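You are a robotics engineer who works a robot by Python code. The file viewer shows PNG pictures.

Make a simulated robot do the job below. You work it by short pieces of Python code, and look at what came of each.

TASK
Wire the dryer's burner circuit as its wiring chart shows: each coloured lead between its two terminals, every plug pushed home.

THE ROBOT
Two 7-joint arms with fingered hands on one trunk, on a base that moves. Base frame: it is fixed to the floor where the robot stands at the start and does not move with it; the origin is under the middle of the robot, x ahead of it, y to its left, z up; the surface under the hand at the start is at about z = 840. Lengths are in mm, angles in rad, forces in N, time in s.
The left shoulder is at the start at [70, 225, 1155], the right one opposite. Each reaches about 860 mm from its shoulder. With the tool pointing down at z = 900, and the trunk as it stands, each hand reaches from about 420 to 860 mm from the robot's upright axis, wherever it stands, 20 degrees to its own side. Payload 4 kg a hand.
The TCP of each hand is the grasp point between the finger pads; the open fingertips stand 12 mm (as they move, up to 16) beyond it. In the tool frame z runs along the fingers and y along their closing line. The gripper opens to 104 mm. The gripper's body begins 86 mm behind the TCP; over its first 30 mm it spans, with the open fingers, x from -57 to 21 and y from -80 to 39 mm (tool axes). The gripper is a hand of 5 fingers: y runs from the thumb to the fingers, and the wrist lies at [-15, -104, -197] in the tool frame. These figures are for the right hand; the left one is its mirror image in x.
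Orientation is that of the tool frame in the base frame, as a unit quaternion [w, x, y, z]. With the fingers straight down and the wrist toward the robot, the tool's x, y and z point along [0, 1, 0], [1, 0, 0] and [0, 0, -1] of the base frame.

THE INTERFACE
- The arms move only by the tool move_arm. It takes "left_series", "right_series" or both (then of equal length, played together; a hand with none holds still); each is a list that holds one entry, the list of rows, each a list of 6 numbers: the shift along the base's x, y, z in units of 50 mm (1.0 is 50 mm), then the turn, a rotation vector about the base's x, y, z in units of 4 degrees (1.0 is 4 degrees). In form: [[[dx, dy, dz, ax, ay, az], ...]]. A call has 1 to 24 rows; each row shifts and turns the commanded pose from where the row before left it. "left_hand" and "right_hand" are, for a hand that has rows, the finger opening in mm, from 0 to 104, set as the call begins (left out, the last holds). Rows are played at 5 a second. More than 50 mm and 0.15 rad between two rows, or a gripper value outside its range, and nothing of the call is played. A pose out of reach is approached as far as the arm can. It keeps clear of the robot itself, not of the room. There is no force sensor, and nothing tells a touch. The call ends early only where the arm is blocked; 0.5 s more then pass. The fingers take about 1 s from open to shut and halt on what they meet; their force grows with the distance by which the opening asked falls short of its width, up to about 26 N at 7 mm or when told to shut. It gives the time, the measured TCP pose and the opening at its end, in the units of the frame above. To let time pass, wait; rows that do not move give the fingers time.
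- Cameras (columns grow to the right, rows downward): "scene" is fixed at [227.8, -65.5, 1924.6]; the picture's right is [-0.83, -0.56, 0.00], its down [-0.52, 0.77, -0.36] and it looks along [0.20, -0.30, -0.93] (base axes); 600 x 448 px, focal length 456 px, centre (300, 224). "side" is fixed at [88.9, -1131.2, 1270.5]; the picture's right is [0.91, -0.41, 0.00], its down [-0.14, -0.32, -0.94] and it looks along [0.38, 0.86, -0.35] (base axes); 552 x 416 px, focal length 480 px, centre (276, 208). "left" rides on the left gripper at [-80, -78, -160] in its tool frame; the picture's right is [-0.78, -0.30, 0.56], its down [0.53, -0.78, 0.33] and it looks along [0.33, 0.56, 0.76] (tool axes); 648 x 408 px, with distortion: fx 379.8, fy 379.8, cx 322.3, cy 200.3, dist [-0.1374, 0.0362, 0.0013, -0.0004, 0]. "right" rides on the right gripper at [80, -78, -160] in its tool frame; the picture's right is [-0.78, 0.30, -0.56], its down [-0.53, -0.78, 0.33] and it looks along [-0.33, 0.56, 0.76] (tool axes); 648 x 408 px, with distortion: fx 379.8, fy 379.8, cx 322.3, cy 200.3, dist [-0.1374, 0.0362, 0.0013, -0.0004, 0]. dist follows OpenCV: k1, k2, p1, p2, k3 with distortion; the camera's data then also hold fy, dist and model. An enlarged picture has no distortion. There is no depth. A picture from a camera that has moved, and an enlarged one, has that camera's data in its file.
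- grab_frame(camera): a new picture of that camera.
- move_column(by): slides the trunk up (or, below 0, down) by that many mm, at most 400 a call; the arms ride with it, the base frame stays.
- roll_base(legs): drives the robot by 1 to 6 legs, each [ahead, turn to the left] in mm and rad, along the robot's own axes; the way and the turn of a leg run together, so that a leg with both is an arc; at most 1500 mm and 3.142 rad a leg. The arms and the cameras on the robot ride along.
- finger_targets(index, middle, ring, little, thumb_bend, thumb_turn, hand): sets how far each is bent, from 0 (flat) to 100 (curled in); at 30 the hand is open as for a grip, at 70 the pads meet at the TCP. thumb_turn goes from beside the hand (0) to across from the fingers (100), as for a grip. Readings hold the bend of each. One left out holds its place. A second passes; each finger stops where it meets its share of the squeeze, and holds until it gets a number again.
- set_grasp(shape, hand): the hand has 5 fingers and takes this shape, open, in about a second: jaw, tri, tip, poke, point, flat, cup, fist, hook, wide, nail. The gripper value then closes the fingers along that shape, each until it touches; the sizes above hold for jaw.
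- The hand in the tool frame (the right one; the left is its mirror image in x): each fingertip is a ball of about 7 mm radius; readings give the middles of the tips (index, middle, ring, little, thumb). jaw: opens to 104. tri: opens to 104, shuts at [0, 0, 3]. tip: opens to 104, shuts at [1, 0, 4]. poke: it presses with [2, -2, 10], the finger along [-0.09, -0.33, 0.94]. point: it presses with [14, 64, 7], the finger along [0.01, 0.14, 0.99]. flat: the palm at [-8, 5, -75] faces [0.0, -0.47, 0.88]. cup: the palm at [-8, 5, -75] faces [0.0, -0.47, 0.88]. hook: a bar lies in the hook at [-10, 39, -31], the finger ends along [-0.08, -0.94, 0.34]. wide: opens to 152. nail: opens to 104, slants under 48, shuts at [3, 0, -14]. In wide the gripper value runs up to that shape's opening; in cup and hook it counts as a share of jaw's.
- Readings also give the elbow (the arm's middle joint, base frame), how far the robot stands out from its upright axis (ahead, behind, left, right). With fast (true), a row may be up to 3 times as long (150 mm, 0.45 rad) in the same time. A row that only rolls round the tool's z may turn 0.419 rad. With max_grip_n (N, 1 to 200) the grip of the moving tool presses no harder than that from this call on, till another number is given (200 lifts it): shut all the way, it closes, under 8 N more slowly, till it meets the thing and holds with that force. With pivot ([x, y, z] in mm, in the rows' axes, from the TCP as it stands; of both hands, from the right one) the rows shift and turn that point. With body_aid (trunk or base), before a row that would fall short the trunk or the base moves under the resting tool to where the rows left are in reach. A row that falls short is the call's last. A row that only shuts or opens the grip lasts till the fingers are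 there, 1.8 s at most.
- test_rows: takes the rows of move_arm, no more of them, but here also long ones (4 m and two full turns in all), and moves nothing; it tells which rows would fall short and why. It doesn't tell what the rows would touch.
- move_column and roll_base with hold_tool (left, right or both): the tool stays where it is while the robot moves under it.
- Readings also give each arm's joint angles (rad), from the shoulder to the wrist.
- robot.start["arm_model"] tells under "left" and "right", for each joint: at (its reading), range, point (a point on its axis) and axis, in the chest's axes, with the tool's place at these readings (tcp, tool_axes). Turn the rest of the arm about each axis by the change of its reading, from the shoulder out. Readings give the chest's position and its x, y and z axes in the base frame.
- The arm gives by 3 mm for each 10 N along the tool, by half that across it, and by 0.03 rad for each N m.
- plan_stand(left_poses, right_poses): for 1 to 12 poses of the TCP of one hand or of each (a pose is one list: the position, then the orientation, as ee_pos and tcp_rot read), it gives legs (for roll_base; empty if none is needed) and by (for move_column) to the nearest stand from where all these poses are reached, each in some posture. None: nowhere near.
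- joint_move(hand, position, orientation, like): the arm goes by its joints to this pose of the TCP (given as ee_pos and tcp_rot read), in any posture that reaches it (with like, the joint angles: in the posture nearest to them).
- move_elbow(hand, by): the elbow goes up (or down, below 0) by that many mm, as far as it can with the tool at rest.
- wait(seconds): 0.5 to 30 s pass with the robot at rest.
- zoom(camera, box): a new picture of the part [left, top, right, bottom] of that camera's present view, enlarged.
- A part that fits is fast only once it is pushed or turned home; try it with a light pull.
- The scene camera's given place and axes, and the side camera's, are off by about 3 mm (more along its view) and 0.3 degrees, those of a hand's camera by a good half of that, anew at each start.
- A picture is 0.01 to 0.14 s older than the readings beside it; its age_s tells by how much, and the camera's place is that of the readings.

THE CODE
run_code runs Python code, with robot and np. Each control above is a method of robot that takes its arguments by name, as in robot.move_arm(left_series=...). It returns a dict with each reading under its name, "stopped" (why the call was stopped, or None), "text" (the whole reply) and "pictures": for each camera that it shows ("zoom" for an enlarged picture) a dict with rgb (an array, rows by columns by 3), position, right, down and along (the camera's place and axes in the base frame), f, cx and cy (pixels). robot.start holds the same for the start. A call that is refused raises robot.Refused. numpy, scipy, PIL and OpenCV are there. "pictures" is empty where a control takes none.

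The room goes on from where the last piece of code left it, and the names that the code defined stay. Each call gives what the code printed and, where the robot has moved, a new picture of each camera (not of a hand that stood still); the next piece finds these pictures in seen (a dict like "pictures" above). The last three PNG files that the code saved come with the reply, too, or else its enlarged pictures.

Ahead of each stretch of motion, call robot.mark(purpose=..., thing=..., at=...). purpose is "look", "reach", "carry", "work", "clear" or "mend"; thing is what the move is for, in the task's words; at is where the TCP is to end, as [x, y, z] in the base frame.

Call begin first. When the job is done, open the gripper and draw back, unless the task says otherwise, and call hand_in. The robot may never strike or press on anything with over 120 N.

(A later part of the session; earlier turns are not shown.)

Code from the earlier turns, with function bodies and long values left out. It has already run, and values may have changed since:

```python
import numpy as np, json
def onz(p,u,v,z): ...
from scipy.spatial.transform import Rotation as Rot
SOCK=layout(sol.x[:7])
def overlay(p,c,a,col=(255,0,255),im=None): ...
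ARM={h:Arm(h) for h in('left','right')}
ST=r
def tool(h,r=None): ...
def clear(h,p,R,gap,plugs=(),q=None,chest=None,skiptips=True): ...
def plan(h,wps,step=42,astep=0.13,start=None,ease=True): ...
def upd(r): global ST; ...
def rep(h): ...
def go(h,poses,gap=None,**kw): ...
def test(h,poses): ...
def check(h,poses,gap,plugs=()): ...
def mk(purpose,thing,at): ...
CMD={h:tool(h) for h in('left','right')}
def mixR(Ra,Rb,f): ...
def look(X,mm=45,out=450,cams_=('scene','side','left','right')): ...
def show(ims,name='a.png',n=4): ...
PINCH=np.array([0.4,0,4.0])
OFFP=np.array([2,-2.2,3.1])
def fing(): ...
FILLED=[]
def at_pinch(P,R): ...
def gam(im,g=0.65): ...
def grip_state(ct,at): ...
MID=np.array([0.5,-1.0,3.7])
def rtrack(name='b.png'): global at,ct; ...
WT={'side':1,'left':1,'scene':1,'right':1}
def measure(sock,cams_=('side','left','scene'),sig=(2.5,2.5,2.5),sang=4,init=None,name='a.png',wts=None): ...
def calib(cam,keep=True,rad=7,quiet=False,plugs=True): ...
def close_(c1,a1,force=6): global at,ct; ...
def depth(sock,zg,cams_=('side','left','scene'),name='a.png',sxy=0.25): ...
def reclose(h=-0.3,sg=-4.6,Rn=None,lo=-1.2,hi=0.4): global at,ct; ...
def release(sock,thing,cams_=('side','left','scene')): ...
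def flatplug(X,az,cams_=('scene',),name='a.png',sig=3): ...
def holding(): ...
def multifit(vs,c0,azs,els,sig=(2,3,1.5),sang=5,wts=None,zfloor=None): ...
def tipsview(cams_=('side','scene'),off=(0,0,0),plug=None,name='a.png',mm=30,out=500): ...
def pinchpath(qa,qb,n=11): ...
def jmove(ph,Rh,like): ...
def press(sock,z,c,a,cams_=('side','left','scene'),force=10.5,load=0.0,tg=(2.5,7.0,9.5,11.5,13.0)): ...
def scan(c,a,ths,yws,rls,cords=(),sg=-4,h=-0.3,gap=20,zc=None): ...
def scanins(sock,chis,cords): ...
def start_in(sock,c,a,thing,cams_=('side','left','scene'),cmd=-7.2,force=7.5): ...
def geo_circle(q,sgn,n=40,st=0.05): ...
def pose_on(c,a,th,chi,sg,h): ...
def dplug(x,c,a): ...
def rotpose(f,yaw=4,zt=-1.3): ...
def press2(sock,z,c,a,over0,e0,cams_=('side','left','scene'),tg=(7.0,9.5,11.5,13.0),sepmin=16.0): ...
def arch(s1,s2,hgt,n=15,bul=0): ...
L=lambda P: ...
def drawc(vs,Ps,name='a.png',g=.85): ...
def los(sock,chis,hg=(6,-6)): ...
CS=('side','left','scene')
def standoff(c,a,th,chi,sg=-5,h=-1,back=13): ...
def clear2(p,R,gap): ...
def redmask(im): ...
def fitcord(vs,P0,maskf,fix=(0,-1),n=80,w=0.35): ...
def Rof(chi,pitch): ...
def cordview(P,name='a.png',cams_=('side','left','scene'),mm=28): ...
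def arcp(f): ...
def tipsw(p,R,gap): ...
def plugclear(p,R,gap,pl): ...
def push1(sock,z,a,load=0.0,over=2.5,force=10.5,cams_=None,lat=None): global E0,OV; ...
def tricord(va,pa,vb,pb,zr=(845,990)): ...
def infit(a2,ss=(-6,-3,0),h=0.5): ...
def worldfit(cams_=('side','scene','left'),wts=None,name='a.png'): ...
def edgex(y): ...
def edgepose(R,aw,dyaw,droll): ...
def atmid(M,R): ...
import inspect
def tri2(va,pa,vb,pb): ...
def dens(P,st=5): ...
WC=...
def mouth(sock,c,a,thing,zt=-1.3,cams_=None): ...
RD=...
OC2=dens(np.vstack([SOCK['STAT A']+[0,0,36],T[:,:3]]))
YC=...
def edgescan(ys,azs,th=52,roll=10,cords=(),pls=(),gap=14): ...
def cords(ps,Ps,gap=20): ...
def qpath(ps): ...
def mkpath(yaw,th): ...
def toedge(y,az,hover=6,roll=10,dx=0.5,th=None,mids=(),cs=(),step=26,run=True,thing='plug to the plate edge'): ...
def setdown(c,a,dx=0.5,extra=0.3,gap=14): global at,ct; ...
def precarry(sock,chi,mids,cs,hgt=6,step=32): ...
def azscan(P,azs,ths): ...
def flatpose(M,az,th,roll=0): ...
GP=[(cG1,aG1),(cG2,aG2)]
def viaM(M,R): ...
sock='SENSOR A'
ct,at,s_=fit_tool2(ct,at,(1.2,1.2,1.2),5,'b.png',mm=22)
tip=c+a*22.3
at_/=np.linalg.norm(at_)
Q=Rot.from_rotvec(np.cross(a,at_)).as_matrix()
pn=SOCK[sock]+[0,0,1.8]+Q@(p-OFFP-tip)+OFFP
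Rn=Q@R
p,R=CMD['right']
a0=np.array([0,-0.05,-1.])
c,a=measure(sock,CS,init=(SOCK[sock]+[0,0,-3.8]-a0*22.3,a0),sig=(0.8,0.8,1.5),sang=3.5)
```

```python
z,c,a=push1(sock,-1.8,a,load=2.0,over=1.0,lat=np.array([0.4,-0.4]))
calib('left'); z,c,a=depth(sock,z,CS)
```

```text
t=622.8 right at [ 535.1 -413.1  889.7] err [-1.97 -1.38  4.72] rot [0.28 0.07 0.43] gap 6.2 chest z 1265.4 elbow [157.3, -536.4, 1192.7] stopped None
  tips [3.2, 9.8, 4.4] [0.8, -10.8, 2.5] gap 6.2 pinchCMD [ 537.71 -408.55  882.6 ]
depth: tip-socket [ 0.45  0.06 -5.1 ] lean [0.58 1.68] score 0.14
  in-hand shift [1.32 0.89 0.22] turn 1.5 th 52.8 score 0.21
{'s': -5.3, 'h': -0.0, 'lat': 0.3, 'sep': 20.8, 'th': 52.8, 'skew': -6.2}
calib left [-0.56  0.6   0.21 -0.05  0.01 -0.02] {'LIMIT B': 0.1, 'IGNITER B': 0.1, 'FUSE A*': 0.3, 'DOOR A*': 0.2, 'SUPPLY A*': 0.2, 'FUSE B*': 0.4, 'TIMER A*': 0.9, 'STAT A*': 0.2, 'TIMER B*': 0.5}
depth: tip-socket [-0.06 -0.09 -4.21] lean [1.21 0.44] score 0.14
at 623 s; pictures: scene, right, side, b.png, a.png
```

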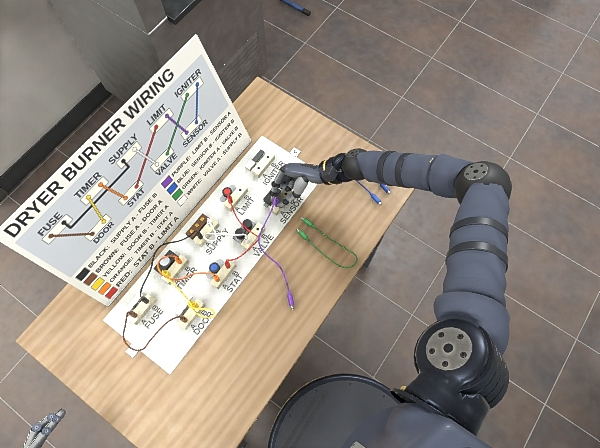

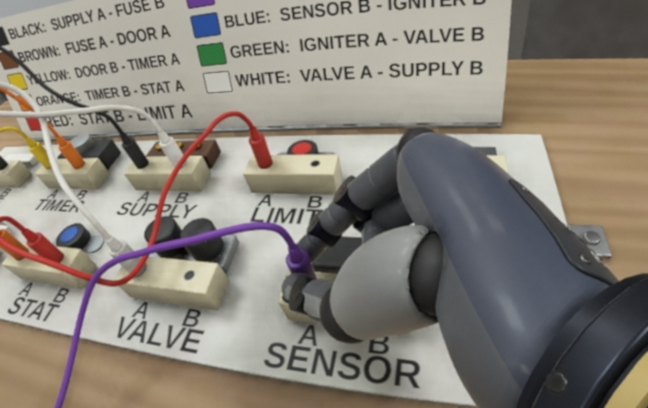

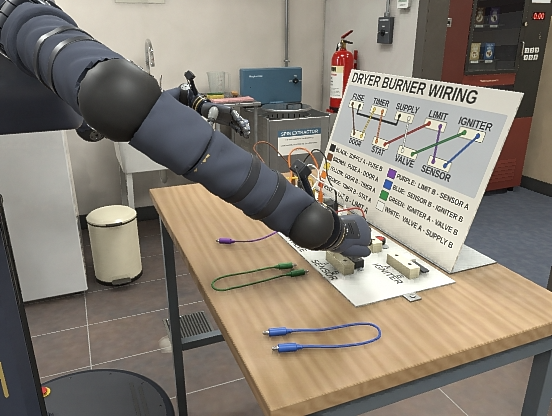

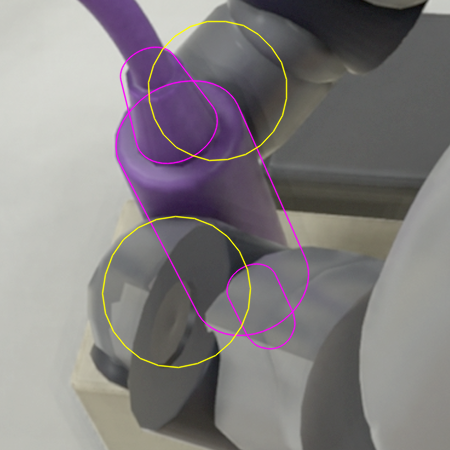

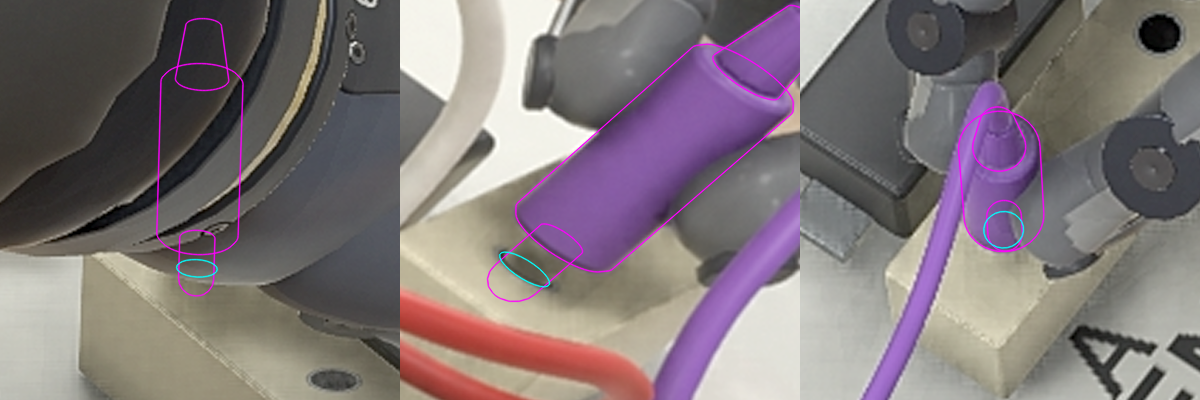

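```python
p,R=tool('right'); print(clear('right',p-OFFP-[0,0,5.4],R,12,FILLED))
WT['side']=0.05; CL=('left','scene')
zz=press2(sock,z,c,a,1.0,-0.5,CL,tg=(5.5,8.0,10.0,12.0))
```

```text
{'table': (31.0, 13), 'chart': (149.2, 8), 'blocks': (5.4, 13), 'plugs': (86.2, 1)}
t=623.8 right at [ 537.2 -410.9  884.7] err [-0.12  0.73  4.22] rot [0.18 0.04 0.32] gap 8.9 chest z 1265.3 elbow [160.8, -533.8, 1190.2] stopped None
depth: tip-socket [-0.12 -0.11 -8.51] lean [-1.12 -1.23] score 0.2
  in-hand shift [0.07 0.06 0.01] turn 2.9 th 52.8 score 0.27
  overtravel 5.5 sep 20.6 dx 1.7
t=624.5 right at [ 536.7 -411.7  883.5] err [-0.39  0.19  5.52] rot [ 0.29 -0.01  0.22] gap 8.9 chest z 1265.3 elbow [163.0, -534.1, 1186.3] stopped None
depth: tip-socket [-0.09 -0.25 -9.91] lean [-0.55 -0.64] score 0.2
  in-hand shift [-0.26 -0.22 -0.02] turn 0.7 th 52.3 score 0.27
  overtravel 8.0 sep 20.3 dx 1.8
t=625.5 right at [ 536.3 -412.   885.6] err [-0.79 -0.11 -2.08] rot [-0.05  0.46  0.4 ] gap 8.5 chest z 1263.4 elbow [157.4, -533.2, 1191.7] stopped None
  tips [0.8, 9.8, 2.7] [-2.4, -12.2, 3.3] gap 8.5 pinchCMD [ 537.73 -408.72  885.3 ]
depth: tip-socket [-0.41 -0.21 -8.74] lean [ 1.58 -1.9 ] score 0.2
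after pull -8.74
at 626 s; pictures: scene, right, side, b.png, a.png
```

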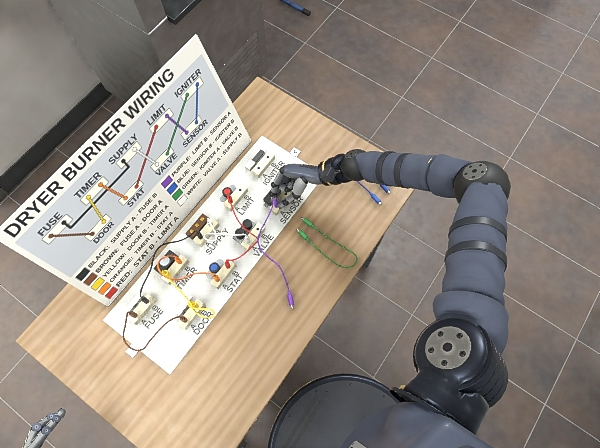

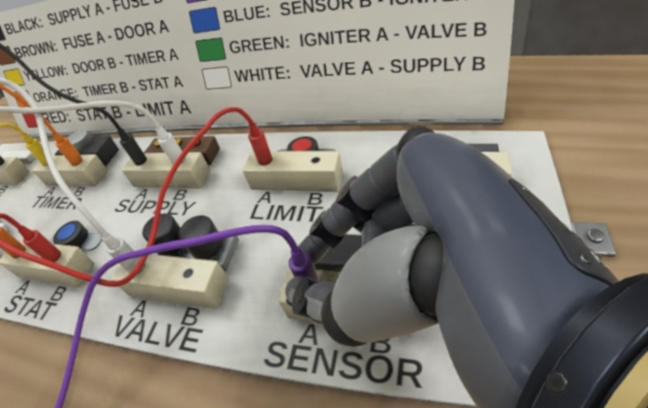

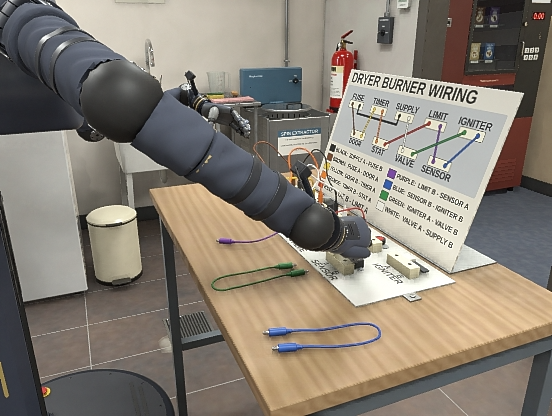

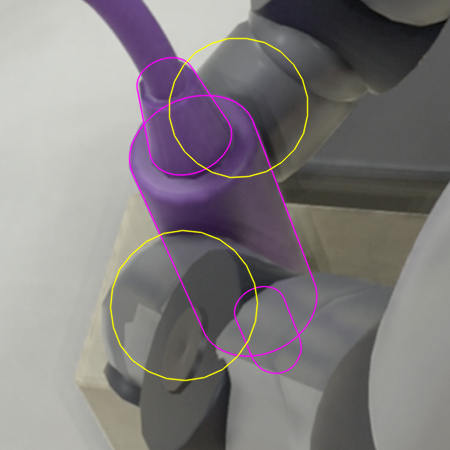

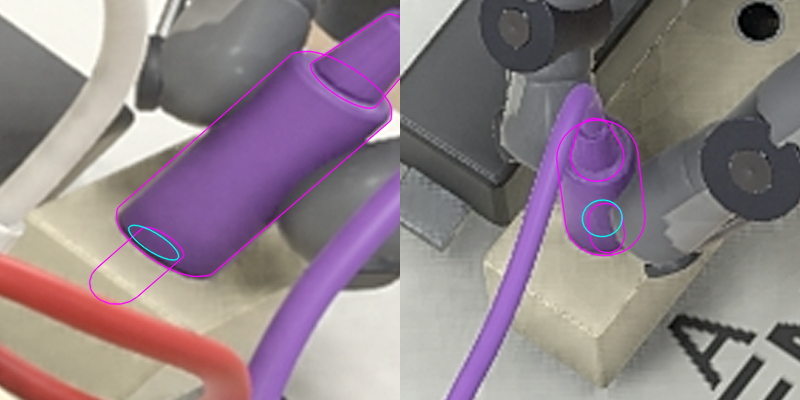

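```python
calib('left'); z,c,a=depth(sock,-9.4,CL)
```

```text
calib left [0.33 0.04 0.18 0.06 0.   0.04] {'LIMIT B': 0.1, 'IGNITER B': 0.1, 'FUSE A*': 0.2, 'DOOR A*': 0.1, 'SUPPLY A*': 0.1, 'FUSE B*': 0.4, 'TIMER A*': 0.8, 'STAT A*': 0.4, 'TIMER B*': 0.5}
depth: tip-socket [-0.14 -0.1  -9.6 ] lean [ 0.46 -0.36] score 0.21
at 626 s; pictures: a.png
```

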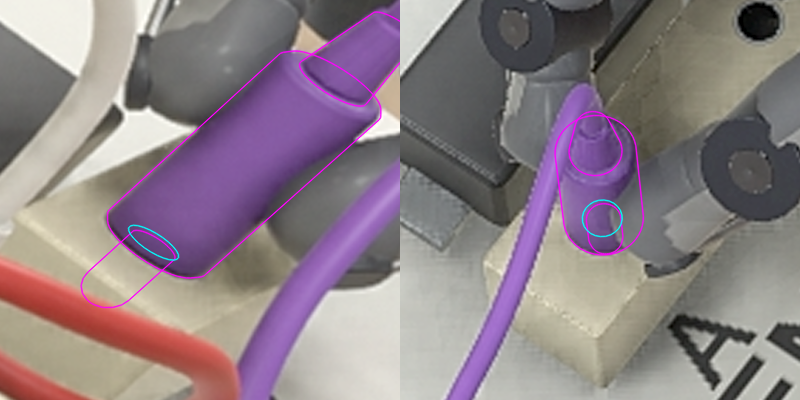

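```python
z=release(sock,'purple plug',CL); SKIP=[]; WT['side']=1; print(FILLED[-3:])
calib('left')
vS=look(np.array([480,-320,870.]),135,900,('scene',))[0]; vL=look(np.array([490,-310,880.]),125,900,('left',))[0]; vD=look(np.array([450,-290,870.]),125,900,('side',))[0]
show([gam(vS['rgb'],.8),gam(vL['rgb'],.8)],'a.png'); show([gam(vD['rgb'],.8)],'b.png')
```

```text
t=627.0 right at [ 537.3 -411.5  887.9] err [0.21 0.39 0.22] rot [0.01 0.23 0.31] gap 19.7 chest z 1263.6 elbow [158.4, -532.8, 1191.7] stopped None
depth: tip-socket [ 0.06 -0.08 -9.55] lean [ 0.4  -0.05] score 0.3
['SUPPLY B', 'LIMIT A', 'SENSOR A']
calib left [ 0.07 -0.13  0.14  0.02  0.   -0.01] {'LIMIT B': 0.1, 'IGNITER B': 0.1, 'FUSE A*': 0.2, 'DOOR A*': 0.1, 'SUPPLY A*': 0.1, 'FUSE B*': 0.3, 'TIMER A*': 0.9, 'STAT A*': 0.2, 'TIMER B*': 0.6}
at 627 s; pictures: scene, right, side, a.png, b.png
```

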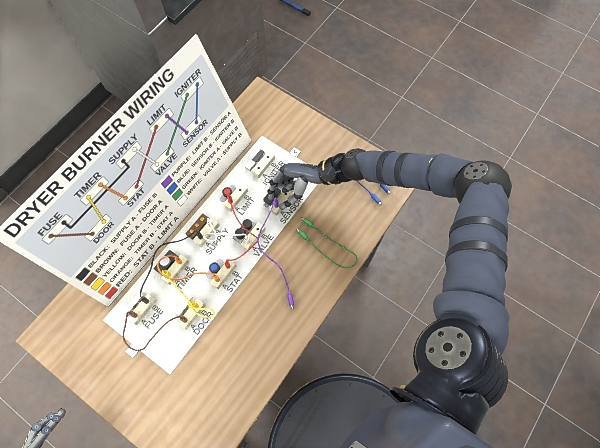

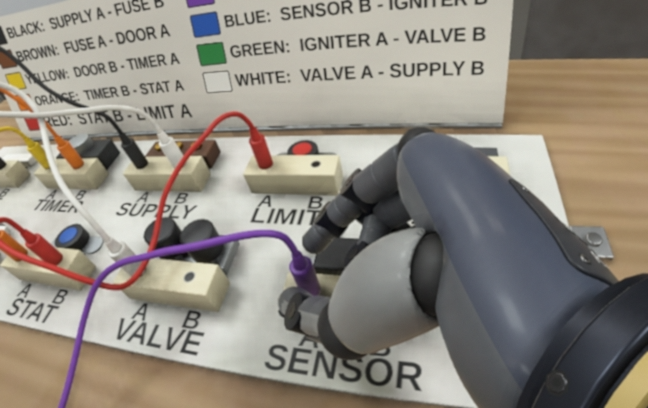

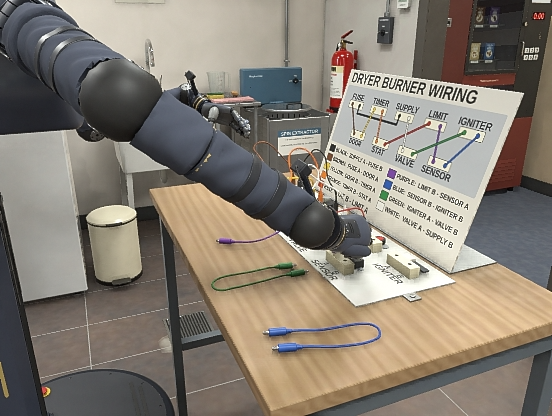

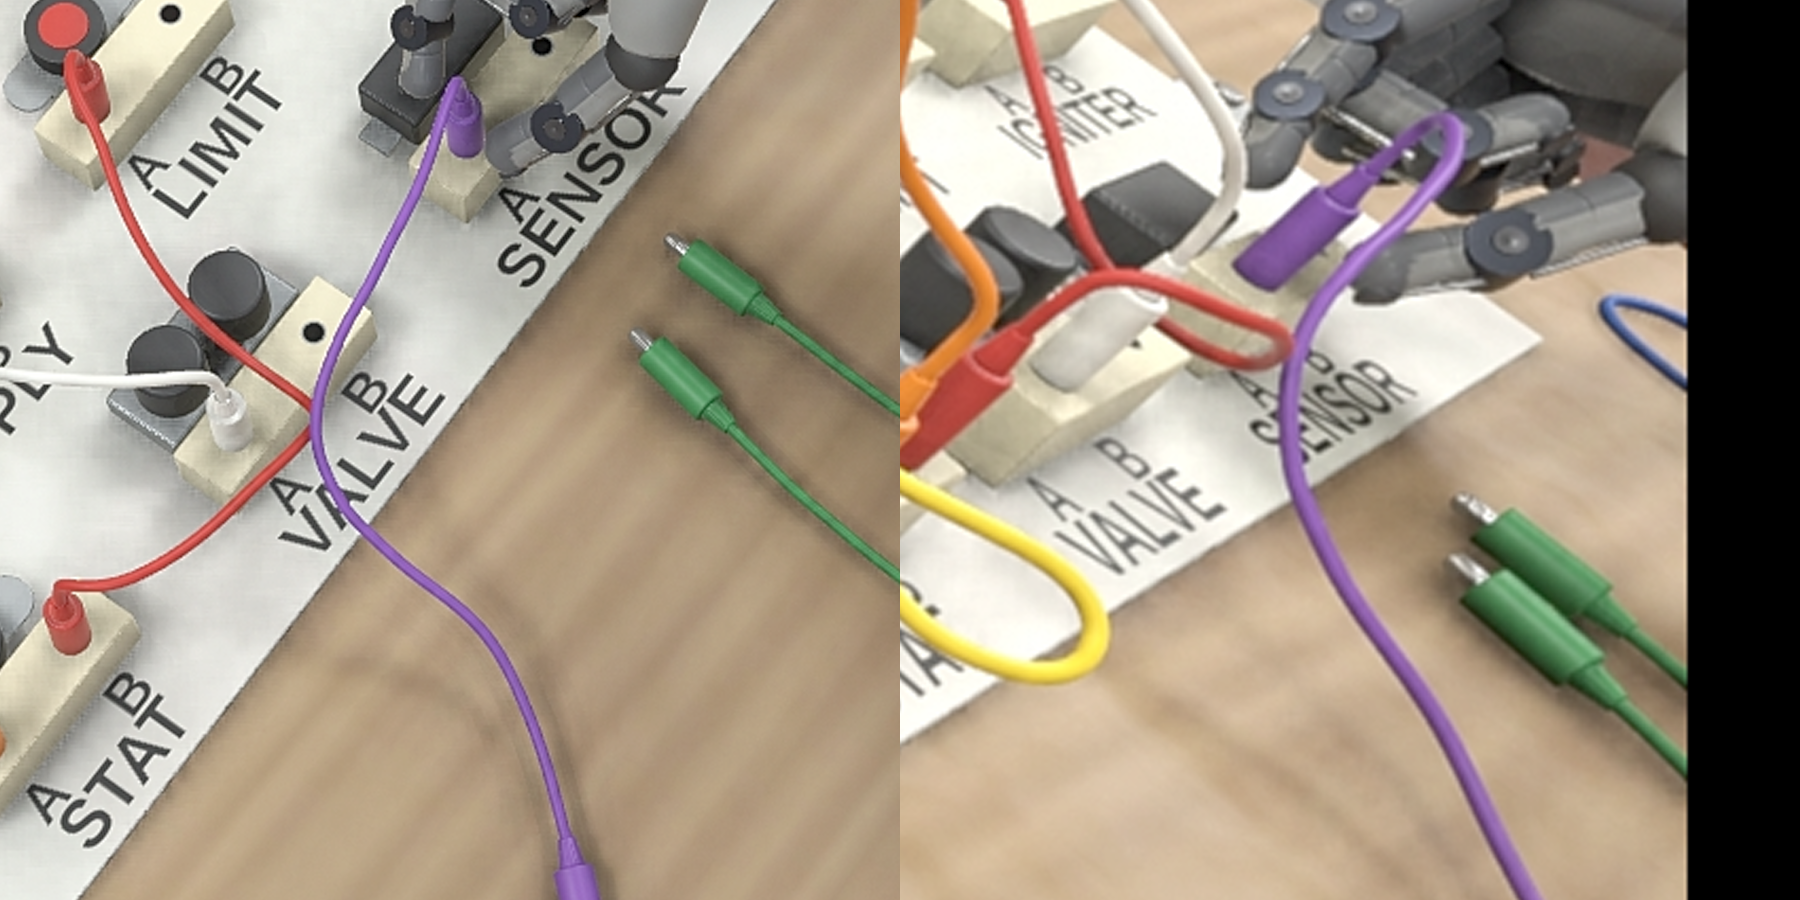

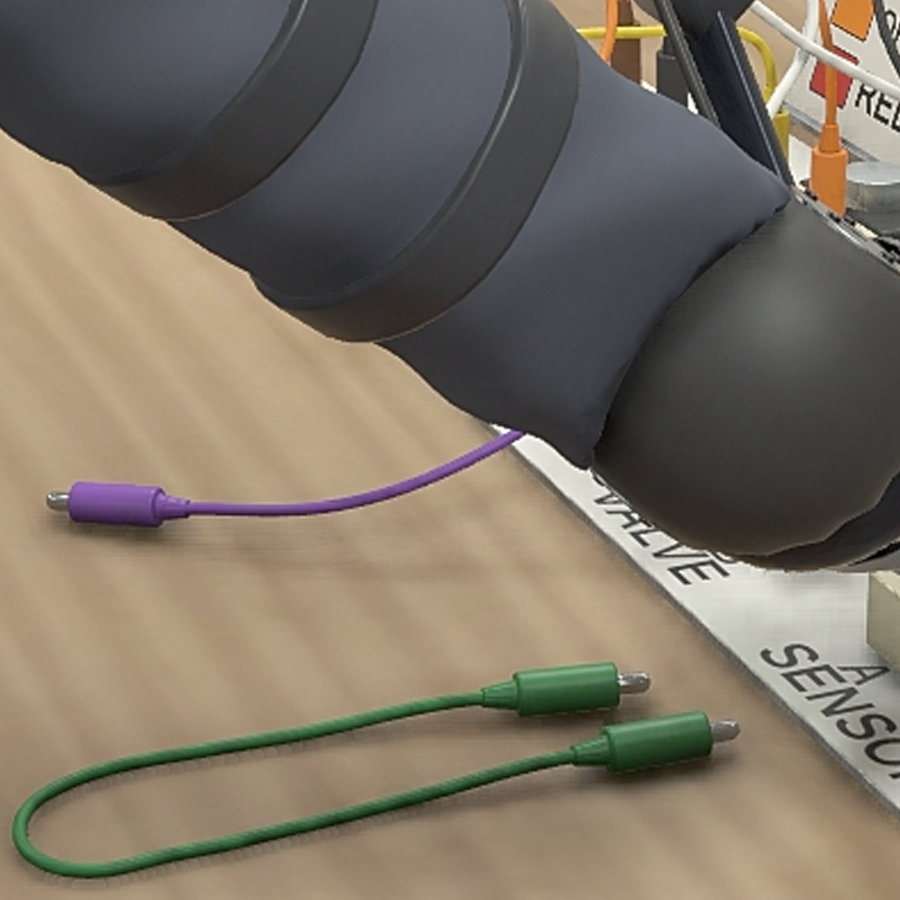

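```python
X=onz(vS,580,895,842.75); print(X)
vs=look(X,32,420,('scene','side')); cP2,aP2=multifit(vs,X,(135,145),(0,-6),sig=(3,3,1))
show([overlay(p,cP2,aP2,im=gam(p['rgb'],.8)) for p in vs],'a.png'); ch=np.array(ST['chest position'])
azscan(cP2,(-220,-210,-200,-190,-180,-170,100,110,120),(50,60,70,80,90))
```

```text
[ 375.23 -235.7   842.75]
   [ 371.62 -231.76  843.93] az 136.4 el -4.9 0.304
   [ 371.64 -231.75  843.95] az 136.5 el -4.9 0.304
   [ 371.6  -231.72  843.92] az 136.7 el -4.8 0.303
50 {-220: '0.02', -210: '--', -200: '--', -190: '--', -180: '--', -170: '0.15', 100: '0.04', 110: '0.02', 120: '0.02'}
60 {-220: '--', -210: '--', -200: '--', -190: '0.21', -180: '0.19', -170: '0.18', 100: '0.12', 110: '0.02', 120: '0.02'}
70 {-220: '--', -210: '--', -200: '0.06', -190: '0.15', -180: '0.18', -170: '0.16', 100: '0.24', 110: '--', 120: '--'}
80 {-220: '--', -210: '--', -200: '--', -190: '0.02', -180: '0.11', -170: '0.11', 100: '--', 110: '--', 120: '--'}
90 {-220: '--', -210: '--', -200: '0.02', -190: '0.07', -180: '0.12', -170: '0.18', 100: '--', 110: '--', 120: '--'}
at 627 s; pictures: a.png
```

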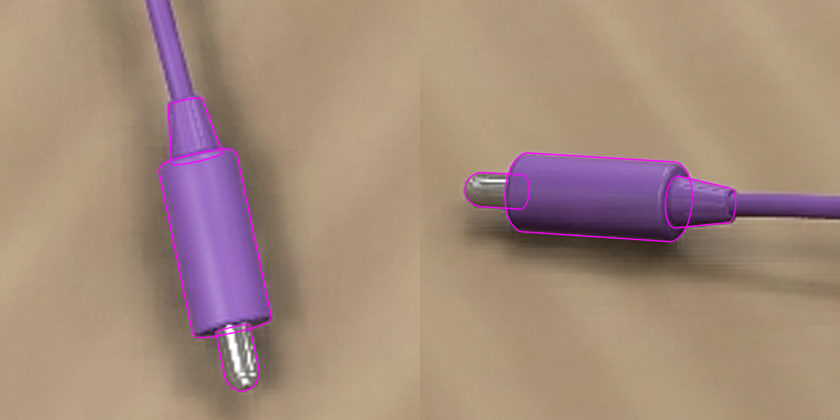

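```python
pa=[(455,82),(430,150),(395,230),(355,305),(325,370),(318,440),(345,505),(400,562),(470,617),(520,695),(555,790)]
pb=[(520,135),(552,120),(555,160),(500,220),(440,285),(400,350),(388,440),(415,540),(470,630),(540,720),(585,810),(625,895)]
T=tricord(vS,pa,vL,pb,zr=(840,935)); print(T.round(0))
def rotpath(R0,R1,k): return mixR(R0,R1,k)
p0,R0=CMD['right']; P0=p0+R0@PINCH
def ptrial(az,th):
    M=cP2+aP2*(-3); M[2]=845.5; p1,R1=flatpose(M,az,th,0); P1=p1+R1@PINCH
    wps=[at_pinch(P0+[0,-16,12],R0)+(14,),at_pinch(P0+[-16,-42,45],mixR(R0,R1,0.08))+(26,),at_pinch([440,-400,950],mixR(R0,R1,0.42)),at_pinch([380,-290,915],mixR(R0,R1,0.85)),at_pinch(P1+[0,-8,36],mixR(R0,R1,0.99)),(p1+[0,0,15],R1,14)]
    return plan('right',wps,step=36,astep=0.125),p1,R1
for az,th in ((-190,72),(-190,80),(-197,72),(-183,72)):
    ps,p1,R1=ptrial(az,th); Q=qpath(ps); ps2=ps+[(p1,R1)]
    print(az,th,len(ps),Q[-1].round(2),check('right',ps2,20,FILLED),cords(ps2,(RD,YC,OC2)),test('right',ps2[:24])[:140])
```

```text
[[ 534. -403.  917.    3.]
 [ 526. -380.  922.    1.]
 [ 520. -353.  922.    1.]
 [ 518. -330.  914.    0.]
 [ 515. -310.  908.    0.]
 [ 508. -295.  893.    0.]
 [ 494. -286.  879.    0.]
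 [ 473. -284.  867.    1.]
 [ 447. -283.  860.    1.]
 [ 423. -273.  852.    1.]
 [ 399. -257.  844.   73.]]
-190 72 21 [ 1.31  0.63 -1.88  1.79  1.41 -1.86  2.89] (22, 0.02, {'table': (11.0, 1, 21), 'chart': (148.9, 8, 0), 'blocks': (17.7, 13, 0), 'plugs': (1.4, 3, 0), 'ik': (5, np.float64(13.4), np.float64(0.12))}) [(53.9, 21), (78.1, 21), (41.6, 21)] right hand would fall short: row 7, 8, 9, 10, 11, 12, 13, 14, 15, 16, 17, 18, 19 (row 7: joint 5, 7 at its end (1 is at the shoulder); short
-190 80 21 [-1.13  2.55  0.48  2.12  1.58 -1.11  2.98] (22, 0.02, {'table': (12.2, 1, 21), 'chart': (148.9, 8, 0), 'blocks': (17.6, 13, 0), 'plugs': (1.4, 3, 0), 'ik': (5, np.float64(10.6), np.float64(0.1))}) [(74.3, 21), (87.2, 21), (66.7, 21)] right hand would fall short: row 6, 7, 8, 9, 10, 11, 12, 13, 14, 15, 16, 17, 18, 19 (row 6: joint 7 at its end (1 is at the shoulder); short
-197 72 22 [ 1.31  0.64 -1.88  1.76  1.48 -1.84  2.96] (23, 0.02, {'table': (11.0, 1, 22), 'chart': (148.9, 8, 0), 'blocks': (17.6, 13, 0), 'plugs': (1.4, 3, 0), 'ik': (5, np.float64(12.1), np.float64(0.11))}) [(45.0, 22), (88.0, 22), (44.4, 22)] right hand would fall short: row 7, 8, 9, 10, 11, 12, 13, 14, 15, 16, 17, 18, 19, 20 (row 7: joint 5, 7 at its end (1 is at the shoulder); s
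-183 72 21 [-1.13  2.55  0.49  2.1   1.62 -1.13  2.78] (22, 0.02, {'table': (11.0, 1, 21), 'chart': (148.9, 8, 0), 'blocks': (17.5, 13, 0), 'plugs': (1.3, 3, 0), 'ik': (5, np.float64(11.2), np.float64(0.1))}) [(65.9, 21), (65.7, 21), (44.7, 21)] right hand would fall short: row 8, 9, 10, 11, 12, 13, 14, 15, 16, 17, 18, 19 (row 8: joint 5, 7 at its end (1 is at the shoulder); short by
at 627 s; pictures: scene, side
```

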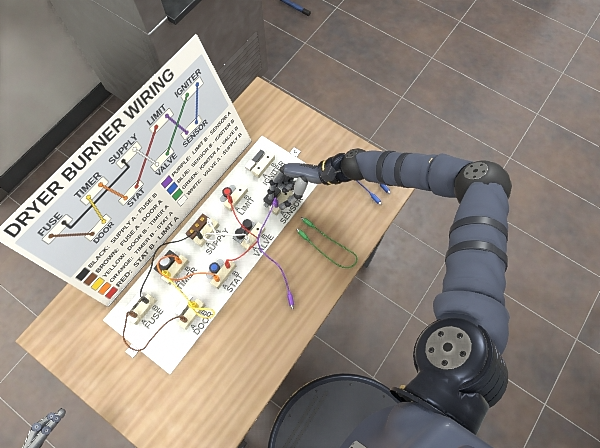

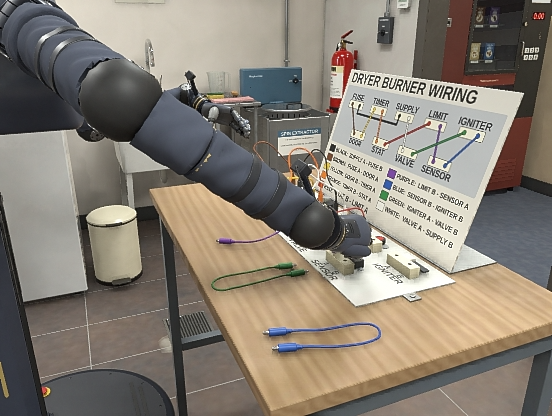

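```python
PC=dens([SOCK['SENSOR A']+[0,0,36],(534,-403,917),(526,-380,923),(520,-353,922),(517,-330,914),(513,-310,905),(506,-295,893),(494,-286,879),(473,-284,867),(447,-283,859),(423,-273,852),(400,-258,848)])
def ptrial(az,th,azm=-100,thm=88):
    M=cP2+aP2*(-3); M[2]=845.5; p1,R1=flatpose(M,az,th,0); P1=p1+R1@PINCH; Rm=flatpose(M,azm,thm,0)[1]
    wps=[at_pinch(P0+[0,-16,12],R0)+(14,),at_pinch(P0+[-18,-40,40],mixR(R0,Rm,0.2))+(26,),at_pinch([440,-410,940],Rm),at_pinch([385,-300,915],mixR(Rm,R1,0.7)),at_pinch(P1+[0,-8,36],mixR(Rm,R1,0.98)),(p1+[0,0,15],R1,14)]
    return plan('right',wps,step=40,astep=0.135),p1,R1
for az,th in ((-190,72),(-190,64),(-183,68)):
    ps,p1,R1=ptrial(az,th); Q=qpath(ps); ps2=ps+[(p1,R1)]
    print(az,th,len(ps),Q[-1].round(2),check('right',ps2,20,FILLED),cords(ps2,(RD,YC,OC2,PC)),test('right',ps2[:4]+ps2[4:-2:2]+ps2[-2:])[:200])
```

```text
-190 72 24 [-1.13  2.55  0.48  2.07  1.7  -1.12  2.83] (25, 0.02, {'table': (11.0, 1, 24), 'chart': (148.9, 8, 0), 'blocks': (17.6, 13, 0), 'plugs': (1.4, 3, 0), 'ik': (5, np.float64(9.3), np.float64(0.1))}) [(53.9, 24), (78.1, 24), (41.6, 24), (10.6, 0)] right hand would fall short: row 8, 9, 10, 11, 12, 13, 14, 15, 16 (row 8: joint 5, 7 at its end (1 is at the shoulder); short by 23.0 mm and 0.192 rad; another posture of the arm reaches the last pose
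-190 64 24 [-1.13  2.55  0.48  2.02  1.81 -1.14  2.68] (25, 0.02, {'table': (9.7, 1, 24), 'chart': (148.9, 8, 0), 'blocks': (17.7, 13, 0), 'plugs': (1.4, 3, 0), 'ik': (5, np.float64(9.8), np.float64(0.11))}) [(35.4, 24), (66.8, 24), (17.3, 24), (10.6, 0)] right hand would fall short: row 8, 9, 10, 11, 12, 13, 14, 15, 16 (row 8: joint 5, 7 at its end (1 is at the shoulder); short by 24.0 mm and 0.209 rad; another posture of the arm reaches the last pose
-183 68 23 [-1.13  2.55  0.49  2.07  1.67 -1.14  2.71] (24, 0.02, {'table': (10.4, 1, 23), 'chart': (148.9, 8, 0), 'blocks': (17.7, 13, 0), 'plugs': (1.4, 3, 0), 'ik': (5, np.float64(9.8), np.float64(0.11))}) [(57.0, 23), (59.7, 23), (31.2, 23), (9.3, 23)] right hand would fall short: row 8, 9, 10, 11, 12, 13, 14, 15 (row 8: joint 5, 7 at its end (1 is at the shoulder); short by 26.0 mm and 0.209 rad; another posture of the arm reaches the last pose; wi
at 627 s; pictures: scene, side
```

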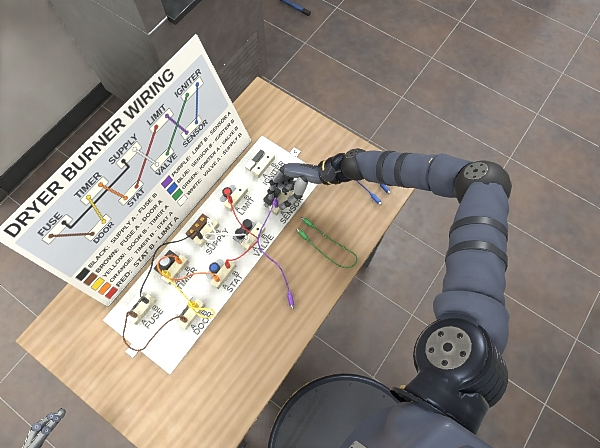

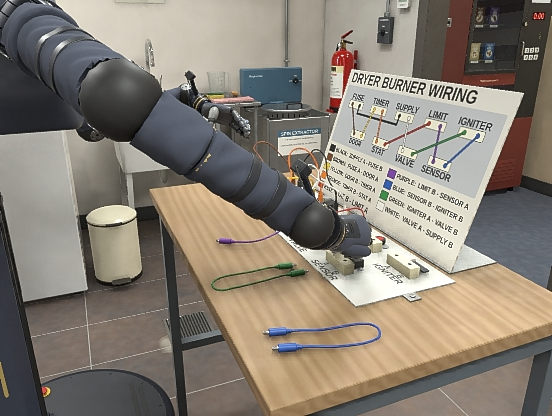

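```python
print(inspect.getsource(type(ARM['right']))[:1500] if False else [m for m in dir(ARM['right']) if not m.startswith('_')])
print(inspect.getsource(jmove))
q=np.array(ST['right_joint angles']); print(q); o=ARM['right'].fk(q); print(type(o),len(o),o[0]+ch,CMD['right'][0])
```

```text
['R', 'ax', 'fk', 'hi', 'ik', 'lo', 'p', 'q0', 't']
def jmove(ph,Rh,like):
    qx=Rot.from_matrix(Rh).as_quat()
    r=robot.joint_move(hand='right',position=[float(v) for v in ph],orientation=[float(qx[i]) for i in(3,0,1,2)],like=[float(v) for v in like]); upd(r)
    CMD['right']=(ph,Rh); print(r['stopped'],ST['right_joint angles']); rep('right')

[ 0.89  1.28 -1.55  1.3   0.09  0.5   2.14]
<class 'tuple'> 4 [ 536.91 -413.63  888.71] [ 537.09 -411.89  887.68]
at 627 s; pictures: none, as the robot has not moved
```

```python
A_=ARM['right']
def fkp(q): o=A_.fk(np.array(q,float)); return o[0]+ch,o[1]
def ikq(p,R,q0): q,e,ea=A_.ik(p-ch,R,np.array(q0,float),60,0.1); return q,e,ea
def jline(qa,qb,pa_,pb_,step=40,astep=0.135,bump=(0,0,0)):
    """orientation follows the joint-space line; the pinch follows a straight line plus a bump"""
    T_=np.linspace(0,1,60); Rs=[fkp(qa+(qb-qa)*t)[1] for t in T_]
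    Pa=pa_[0]+pa_[1]@PINCH; Pb=pb_[0]+pb_[1]@PINCH
    return [at_pinch(Pa+(Pb-Pa)*t+np.array(bump)*np.sin(np.pi*t),R) for t,R in zip(T_[6:-1:6],Rs[6:-1:6])]+[pb_]
def ptrial(az,th,qb0=(1.31,0.63,-1.88,1.79,1.41,-1.86,2.89)):
    M=cP2+aP2*(-3); M[2]=845.5; p1,R1=flatpose(M,az,th,0); P1=p1+R1@PINCH
    A=at_pinch(P0+[-18,-40,40],R0); B=at_pinch(P1+[0,-6,40],R1)
    qa=ikq(*A,ST['right_joint angles'])[0]; qb,e,ea=ikq(*B,qb0)
    wps=[at_pinch(P0+[0,-16,12],R0)+(14,),A+(26,)]+jline(qa,qb,A,B,bump=(-35,-25,25))+[(p1+[0,0,15],R1,14)]
    return plan('right',wps,step=40,astep=0.135),p1,R1,qb
def testlong(ps,n=24):
    k=int(np.ceil(len(ps)/n)); sub=ps[k-1::k]
    if sub[-1] is not ps[-1]: sub=sub[:n-1]+[ps[-1]]
    return test('right',sub)[:220]
for az,th in ((-190,72),(-184,70)):
    ps,p1,R1,qb=ptrial(az,th); Q=qpath(ps); ps2=ps+[(p1,R1)]
    print(az,th,len(ps),qb.round(2),Q[-1].round(2),check('right',ps2,20,FILLED),cords(ps2,(RD,YC,OC2,PC)),testlong(ps2))
```

```text
-190 72 25 [ 1.48  0.63 -2.04  1.84  1.53 -1.78  2.9 ] [-1.13  2.55  0.48  2.07  1.7  -1.12  2.83] (26, 0.02, {'table': (11.0, 1, 25), 'chart': (148.9, 8, 0), 'blocks': (17.7, 13, 0), 'plugs': (1.4, 3, 0), 'ik': (14, np.float64(5.4), np.float64(0.07))}) [(53.9, 25), (78.1, 25), (41.6, 25), (10.6, 0)] every row is in reach
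right fingertips at the last pose, as now bent (base frame): [[372.0, -254.0, 848.0], [384.0, -234.0, 902.0], [371.0, -229.0, 915.0], [361.0, -227.0, 923.0], [379.0, -218.0, 850.0]]
-184 70 24 [ 1.49  0.61 -2.05  1.85  1.5  -1.79  2.81] [-1.12  2.55 -0.03  1.88  2.84 -0.39  1.39] (25, 0.02, {'table': (10.7, 1, 24), 'chart': (148.9, 8, 0), 'blocks': (17.8, 13, 0), 'plugs': (1.4, 3, 0), 'ik': (13, np.float64(4.0), np.float64(0.05))}) [(59.5, 24), (64.4, 24), (37.2, 24), (10.2, 24)] every row is in reach
right fingertips at the last pose, as now bent (base frame): [[374.0, -255.0, 848.0], [386.0, -233.0, 902.0], [373.0, -230.0, 915.0], [363.0, -229.0, 923.0], [377.0, -218.0, 849.0]]
at 627 s; pictures: scene, side
```

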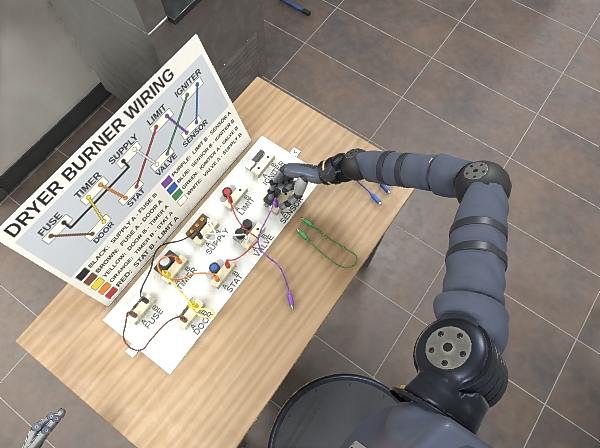

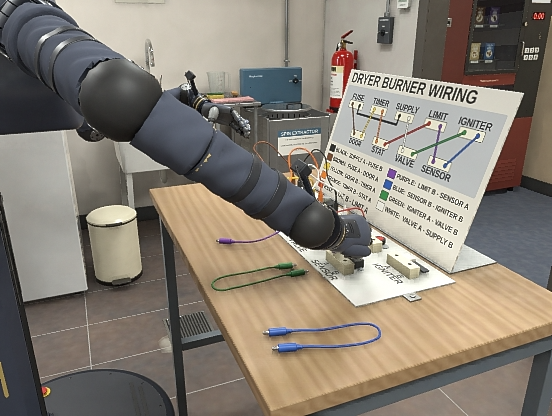

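```python
ps,p1,R1,qb=ptrial(-190,72)
mk('clear','purple plug in SENSOR A',ps[5][0]); go('right',ps[:6],gap=23); print(np.round(ST['right_joint angles'],2))
v=look(np.array([520,-420,900.]),90,500,('scene','side','left')); show([gam(q['rgb'],.8) for q in v],'a.png'); print(test('right',ps[6:]+[(p1,R1)])[:100])
```

```text
t=628.8 right at [ 485.1 -433.9  933.1] err [-0.59  0.96  0.73] rot [ 0.48 -0.02  0.28] gap 22.1 chest z 1263.6 elbow [88.3, -553.7, 1243.6] stopped None
[ 0.79  1.54 -1.51  1.62  0.5   0.34  2.  ]
every row is in reach
right fingertips at the last pose, as now bent (base frame): [[371.0, -256.0,
at 629 s; pictures: scene, right, side, a.png
```

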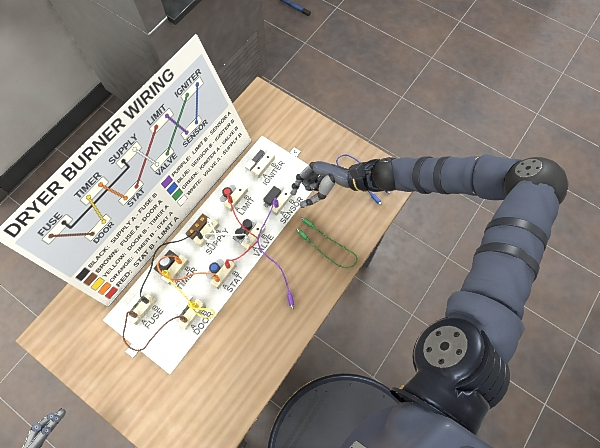

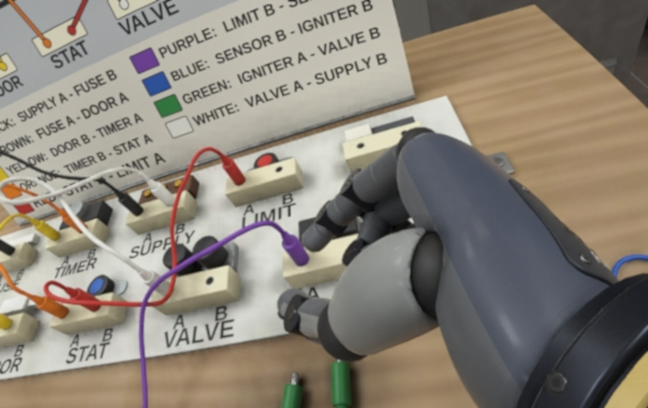

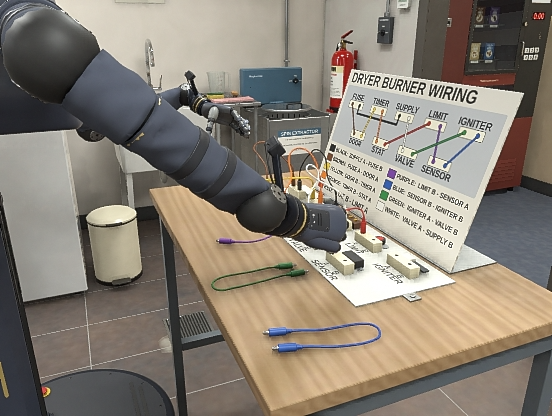

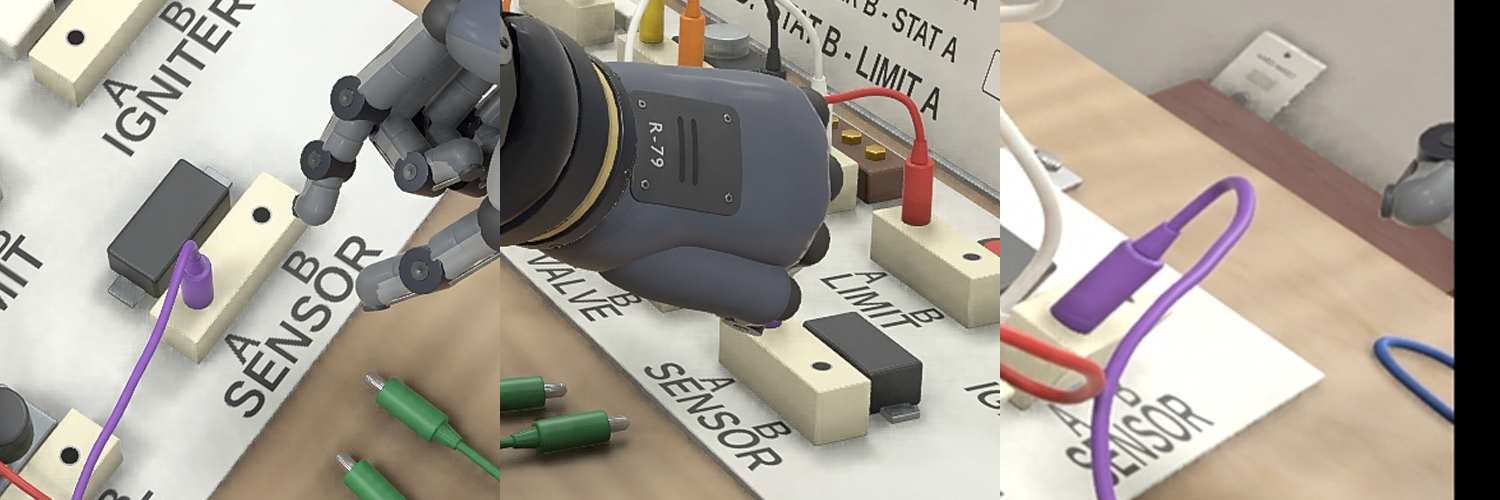

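```python
def swing(p1,R1,y=-538,az=-55,th=72,Mt=MID):
    pts=[((366,-245,860),-183),((350,-310,863),-165),((355,-390,864),-140),((395,-475,863),-108),((455,-528,858),-72)]
    W=[]
    for P,a_ in pts:
        R=flatpose(P,a_,th,0)[1]; W.append((np.array(P,float)+OFFP-R@Mt,R))
    R=flatpose((0,0,0),az,th,10)[1]; W.append((np.array([edgex(y)+1,y,851.])+OFFP-R@Mt,R))
    return W
W=swing(p1,R1); pe,Re=flatpose((edgex(-538)+1,-538,846),-52,46,11)
chain=ps[6:-1:2]+[ps[-1],(p1,R1)]+W+[(pe,Re)]
print(len(chain),test('right',chain)[:300]); print(clear('right',pe-OFFP,Re,14,FILLED),[plugclear(pe-OFFP,Re,14,q) for q in GP])
```

```text
18 right hand would fall short: row 17 (row 17: the arm can't take that pose from this posture; short by 16.0 mm and 0.175 rad; another posture of the arm reaches the last pose; with body_aid the robot looks for a place from which the rows are in reach)
right fingertips at the last pose, as now bent (b
{'table': (8.5, 4), 'chart': (197.3, 1), 'blocks': (27.1, 2), 'plugs': (74.8, 2)} [(88.2, 2), (60.8, 2)]
at 629 s; pictures: scene, side
```

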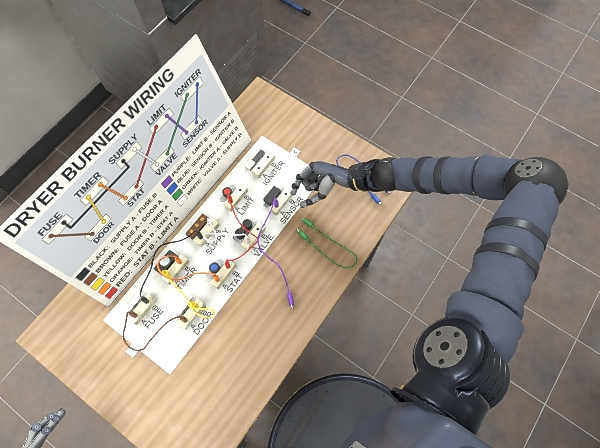

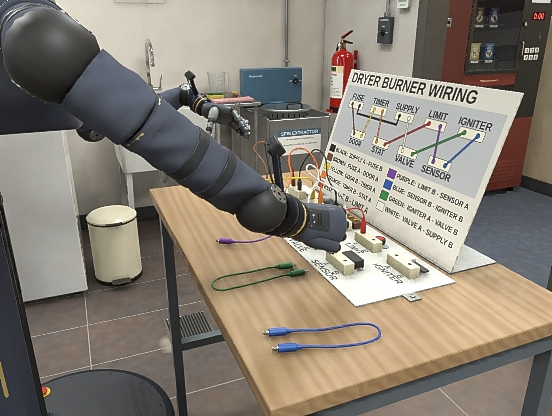

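```python
qa=np.array(ST['right_joint angles']); P1=p1+R1@PINCH; B=at_pinch(P1+[0,-4,42],R1)
qb,e,ea=ikq(*B,(1.35,0.63,-1.9,1.8,1.45,-1.84,2.88)); print(qb.round(2),e,ea)
JL=[fkp(qa+(qb-qa)*t) for t in np.linspace(0,1,15)]
print(np.round([p+R@PINCH for p,R in JL]).tolist())
print([min(v[0] for v in clear('right',p,R,23,FILLED,qa+(qb-qa)*t,ch).values()) for (p,R),t in zip(JL,np.linspace(0,1,15))]); print(cords(JL,(RD,YC,OC2,PC,WC)))
```

```text
[ 1.5   0.62 -2.05  1.84  1.54 -1.77  2.91] 3.5040636720219573e-13 3.210809841823578e-16
[[485.0, -432.0, 931.0], [505.0, -414.0, 913.0], [521.0, -394.0, 895.0], [531.0, -372.0, 878.0], [535.0, -347.0, 861.0], [534.0, -322.0, 847.0], [527.0, -298.0, 835.0], [516.0, -275.0, 826.0], [499.0, -255.0, 820.0], [479.0, -240.0, 819.0], [457.0, -229.0, 823.0], [434.0, -224.0, 831.0], [412.0, -225.0, 845.0], [392.0, -231.0, 865.0], [375.0, -241.0, 890.0]]
[43.9, 12.3, -12.5, -6.5, -16.5, -13.7, -21.5, -29.2, -29.1, -28.5, -28.3, -19.8, -1.8, 22.6, 53.2]
[(-2.7, 6), (102.5, 11), (72.9, 13), (-13.6, 7), (26.6, 11)]
at 629 s; pictures: none, as the robot has not moved
```

```python
mk('reach','purple lead, second plug',p1)
r=robot.move_elbow(hand='right',by=-110); upd(r); rep('right'); print(np.round(ST['right_joint angles'],2)); ch=np.array(ST['chest position'])
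qa=np.array(ST['right_joint angles']); A=CMD['right']; B=at_pinch(P1+[0,-6,40],R1)
wps=jline(qa,qb,A,B,bump=(-25,-20,20))+[(p1+[0,0,15],R1,14)]
ps=plan('right',wps,step=40,astep=0.135); Q=qpath(ps); print(len(ps),Q[[4,8,12,-1]].round(2),check('right',ps,23,FILLED),cords(ps,(RD,YC,OC2,PC)))
chain=ps[1:-1:2]+[ps[-1],(p1,R1)]+W+[(pe,Re)]; print(len(chain),test('right',chain)[:250])
```

```text
t=631.9 right at [ 485.5 -433.5  933. ] err [-0.19  1.36  0.63] rot [ 0.6  -0.01  0.38] gap 22.1 chest z 1262.0 elbow [44.4, -544.2, 1167.7] stopped None
[-0.48  1.28  0.05  1.62 -0.64  0.37  2.92]
25 [[-0.8   1.06  0.26  1.89  0.15  0.04  2.45]
 [-0.86  0.9   0.38  2.15  0.69 -0.45  2.25]
 [-0.55  0.93  0.31  2.26  0.92 -1.23  2.3 ]
 [ 1.33  0.64 -1.91  1.8   1.42 -1.85  2.89]] (25, 0.05, {'table': (26.2, 1, 24), 'chart': (212.9, 22, 24), 'blocks': (65.4, 11, 0), 'plugs': (44.3, 0, 0)}) [(66.7, 24), (89.1, 24), (53.6, 24), (20.4, 24)]
21 right hand would fall short: row 20 (row 20: the arm can't take that pose from this posture; short by 16.0 mm and 0.157 rad; another posture of the arm reaches the last pose; with body_aid the robot looks for a place from which the rows are in reach)
at 632 s; pictures: scene, side
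```

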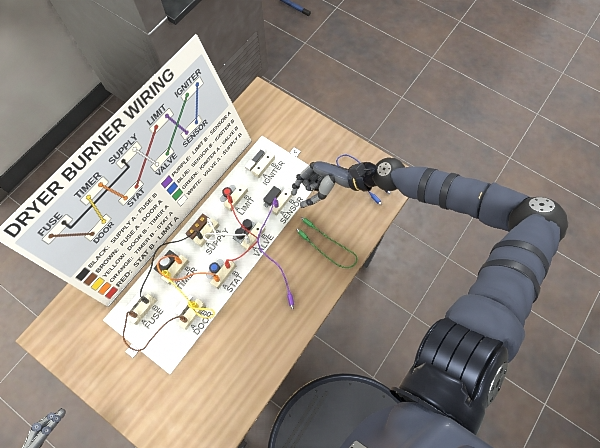

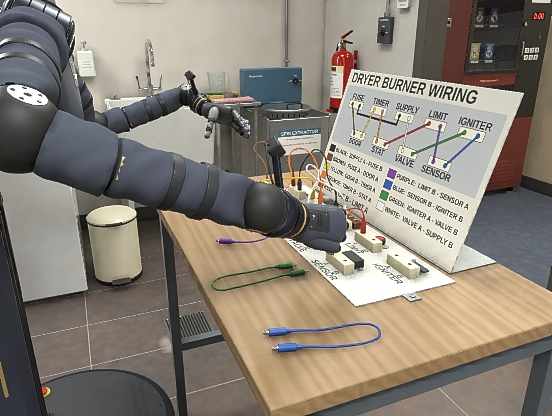

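```python
sw=plan('right',W+[(pe,Re)],step=30,astep=0.13,start=(p1,R1))
Q=qpath(ps+[(p1,R1)]+sw); print(Q[len(ps)::3].round(2))
for th2,az2 in ((72,-70),(60,-55),(55,-60)):
    W2=W[:-2]+[flatpose((455,-528,858),(az2-108)/2+8,(72+th2)/2,3),flatpose((edgex(-538)+1,-538,851),az2,th2,10)]
    chain=ps[1:-1:2]+[ps[-1],(p1,R1)]+W2+[(pe,Re)]; print(th2,az2,test('right',chain)[:110])
```

```text
[[ 1.31  0.62 -1.93  1.77  1.41 -1.81  2.88]
 [ 1.38  0.77 -2.03  1.99  1.19 -1.81  2.67]
 [ 1.35  1.04 -2.06  2.15  0.78 -1.74  2.25]
 [ 1.24  1.31 -1.95  2.17  0.44 -1.47  1.77]
 [ 1.11  1.5  -1.81  2.06  0.32 -1.02  1.35]
 [ 1.02  1.54 -1.69  1.87  0.41 -0.56  0.92]
 [ 1.05  1.51 -1.73  1.6   1.39 -0.12 -0.31]
 [-0.14  1.38 -0.46  1.53  2.64 -0.07 -1.94]
 [-0.36  1.23 -0.21  1.61  2.17  0.14 -1.8 ]]
72 -70 every row is in reach
right fingertips at the last pose, as now bent (base frame): [[507.0, -529.0, 853.0], [4
60 -55 every row is in reach
right fingertips at the last pose, as now bent (base frame): [[507.0, -529.0, 853.0], [4
55 -60 every row is in reach
right fingertips at the last pose, as now bent (base frame): [[507.0, -529.0, 853.0], [4
at 632 s; pictures: scene, side
```

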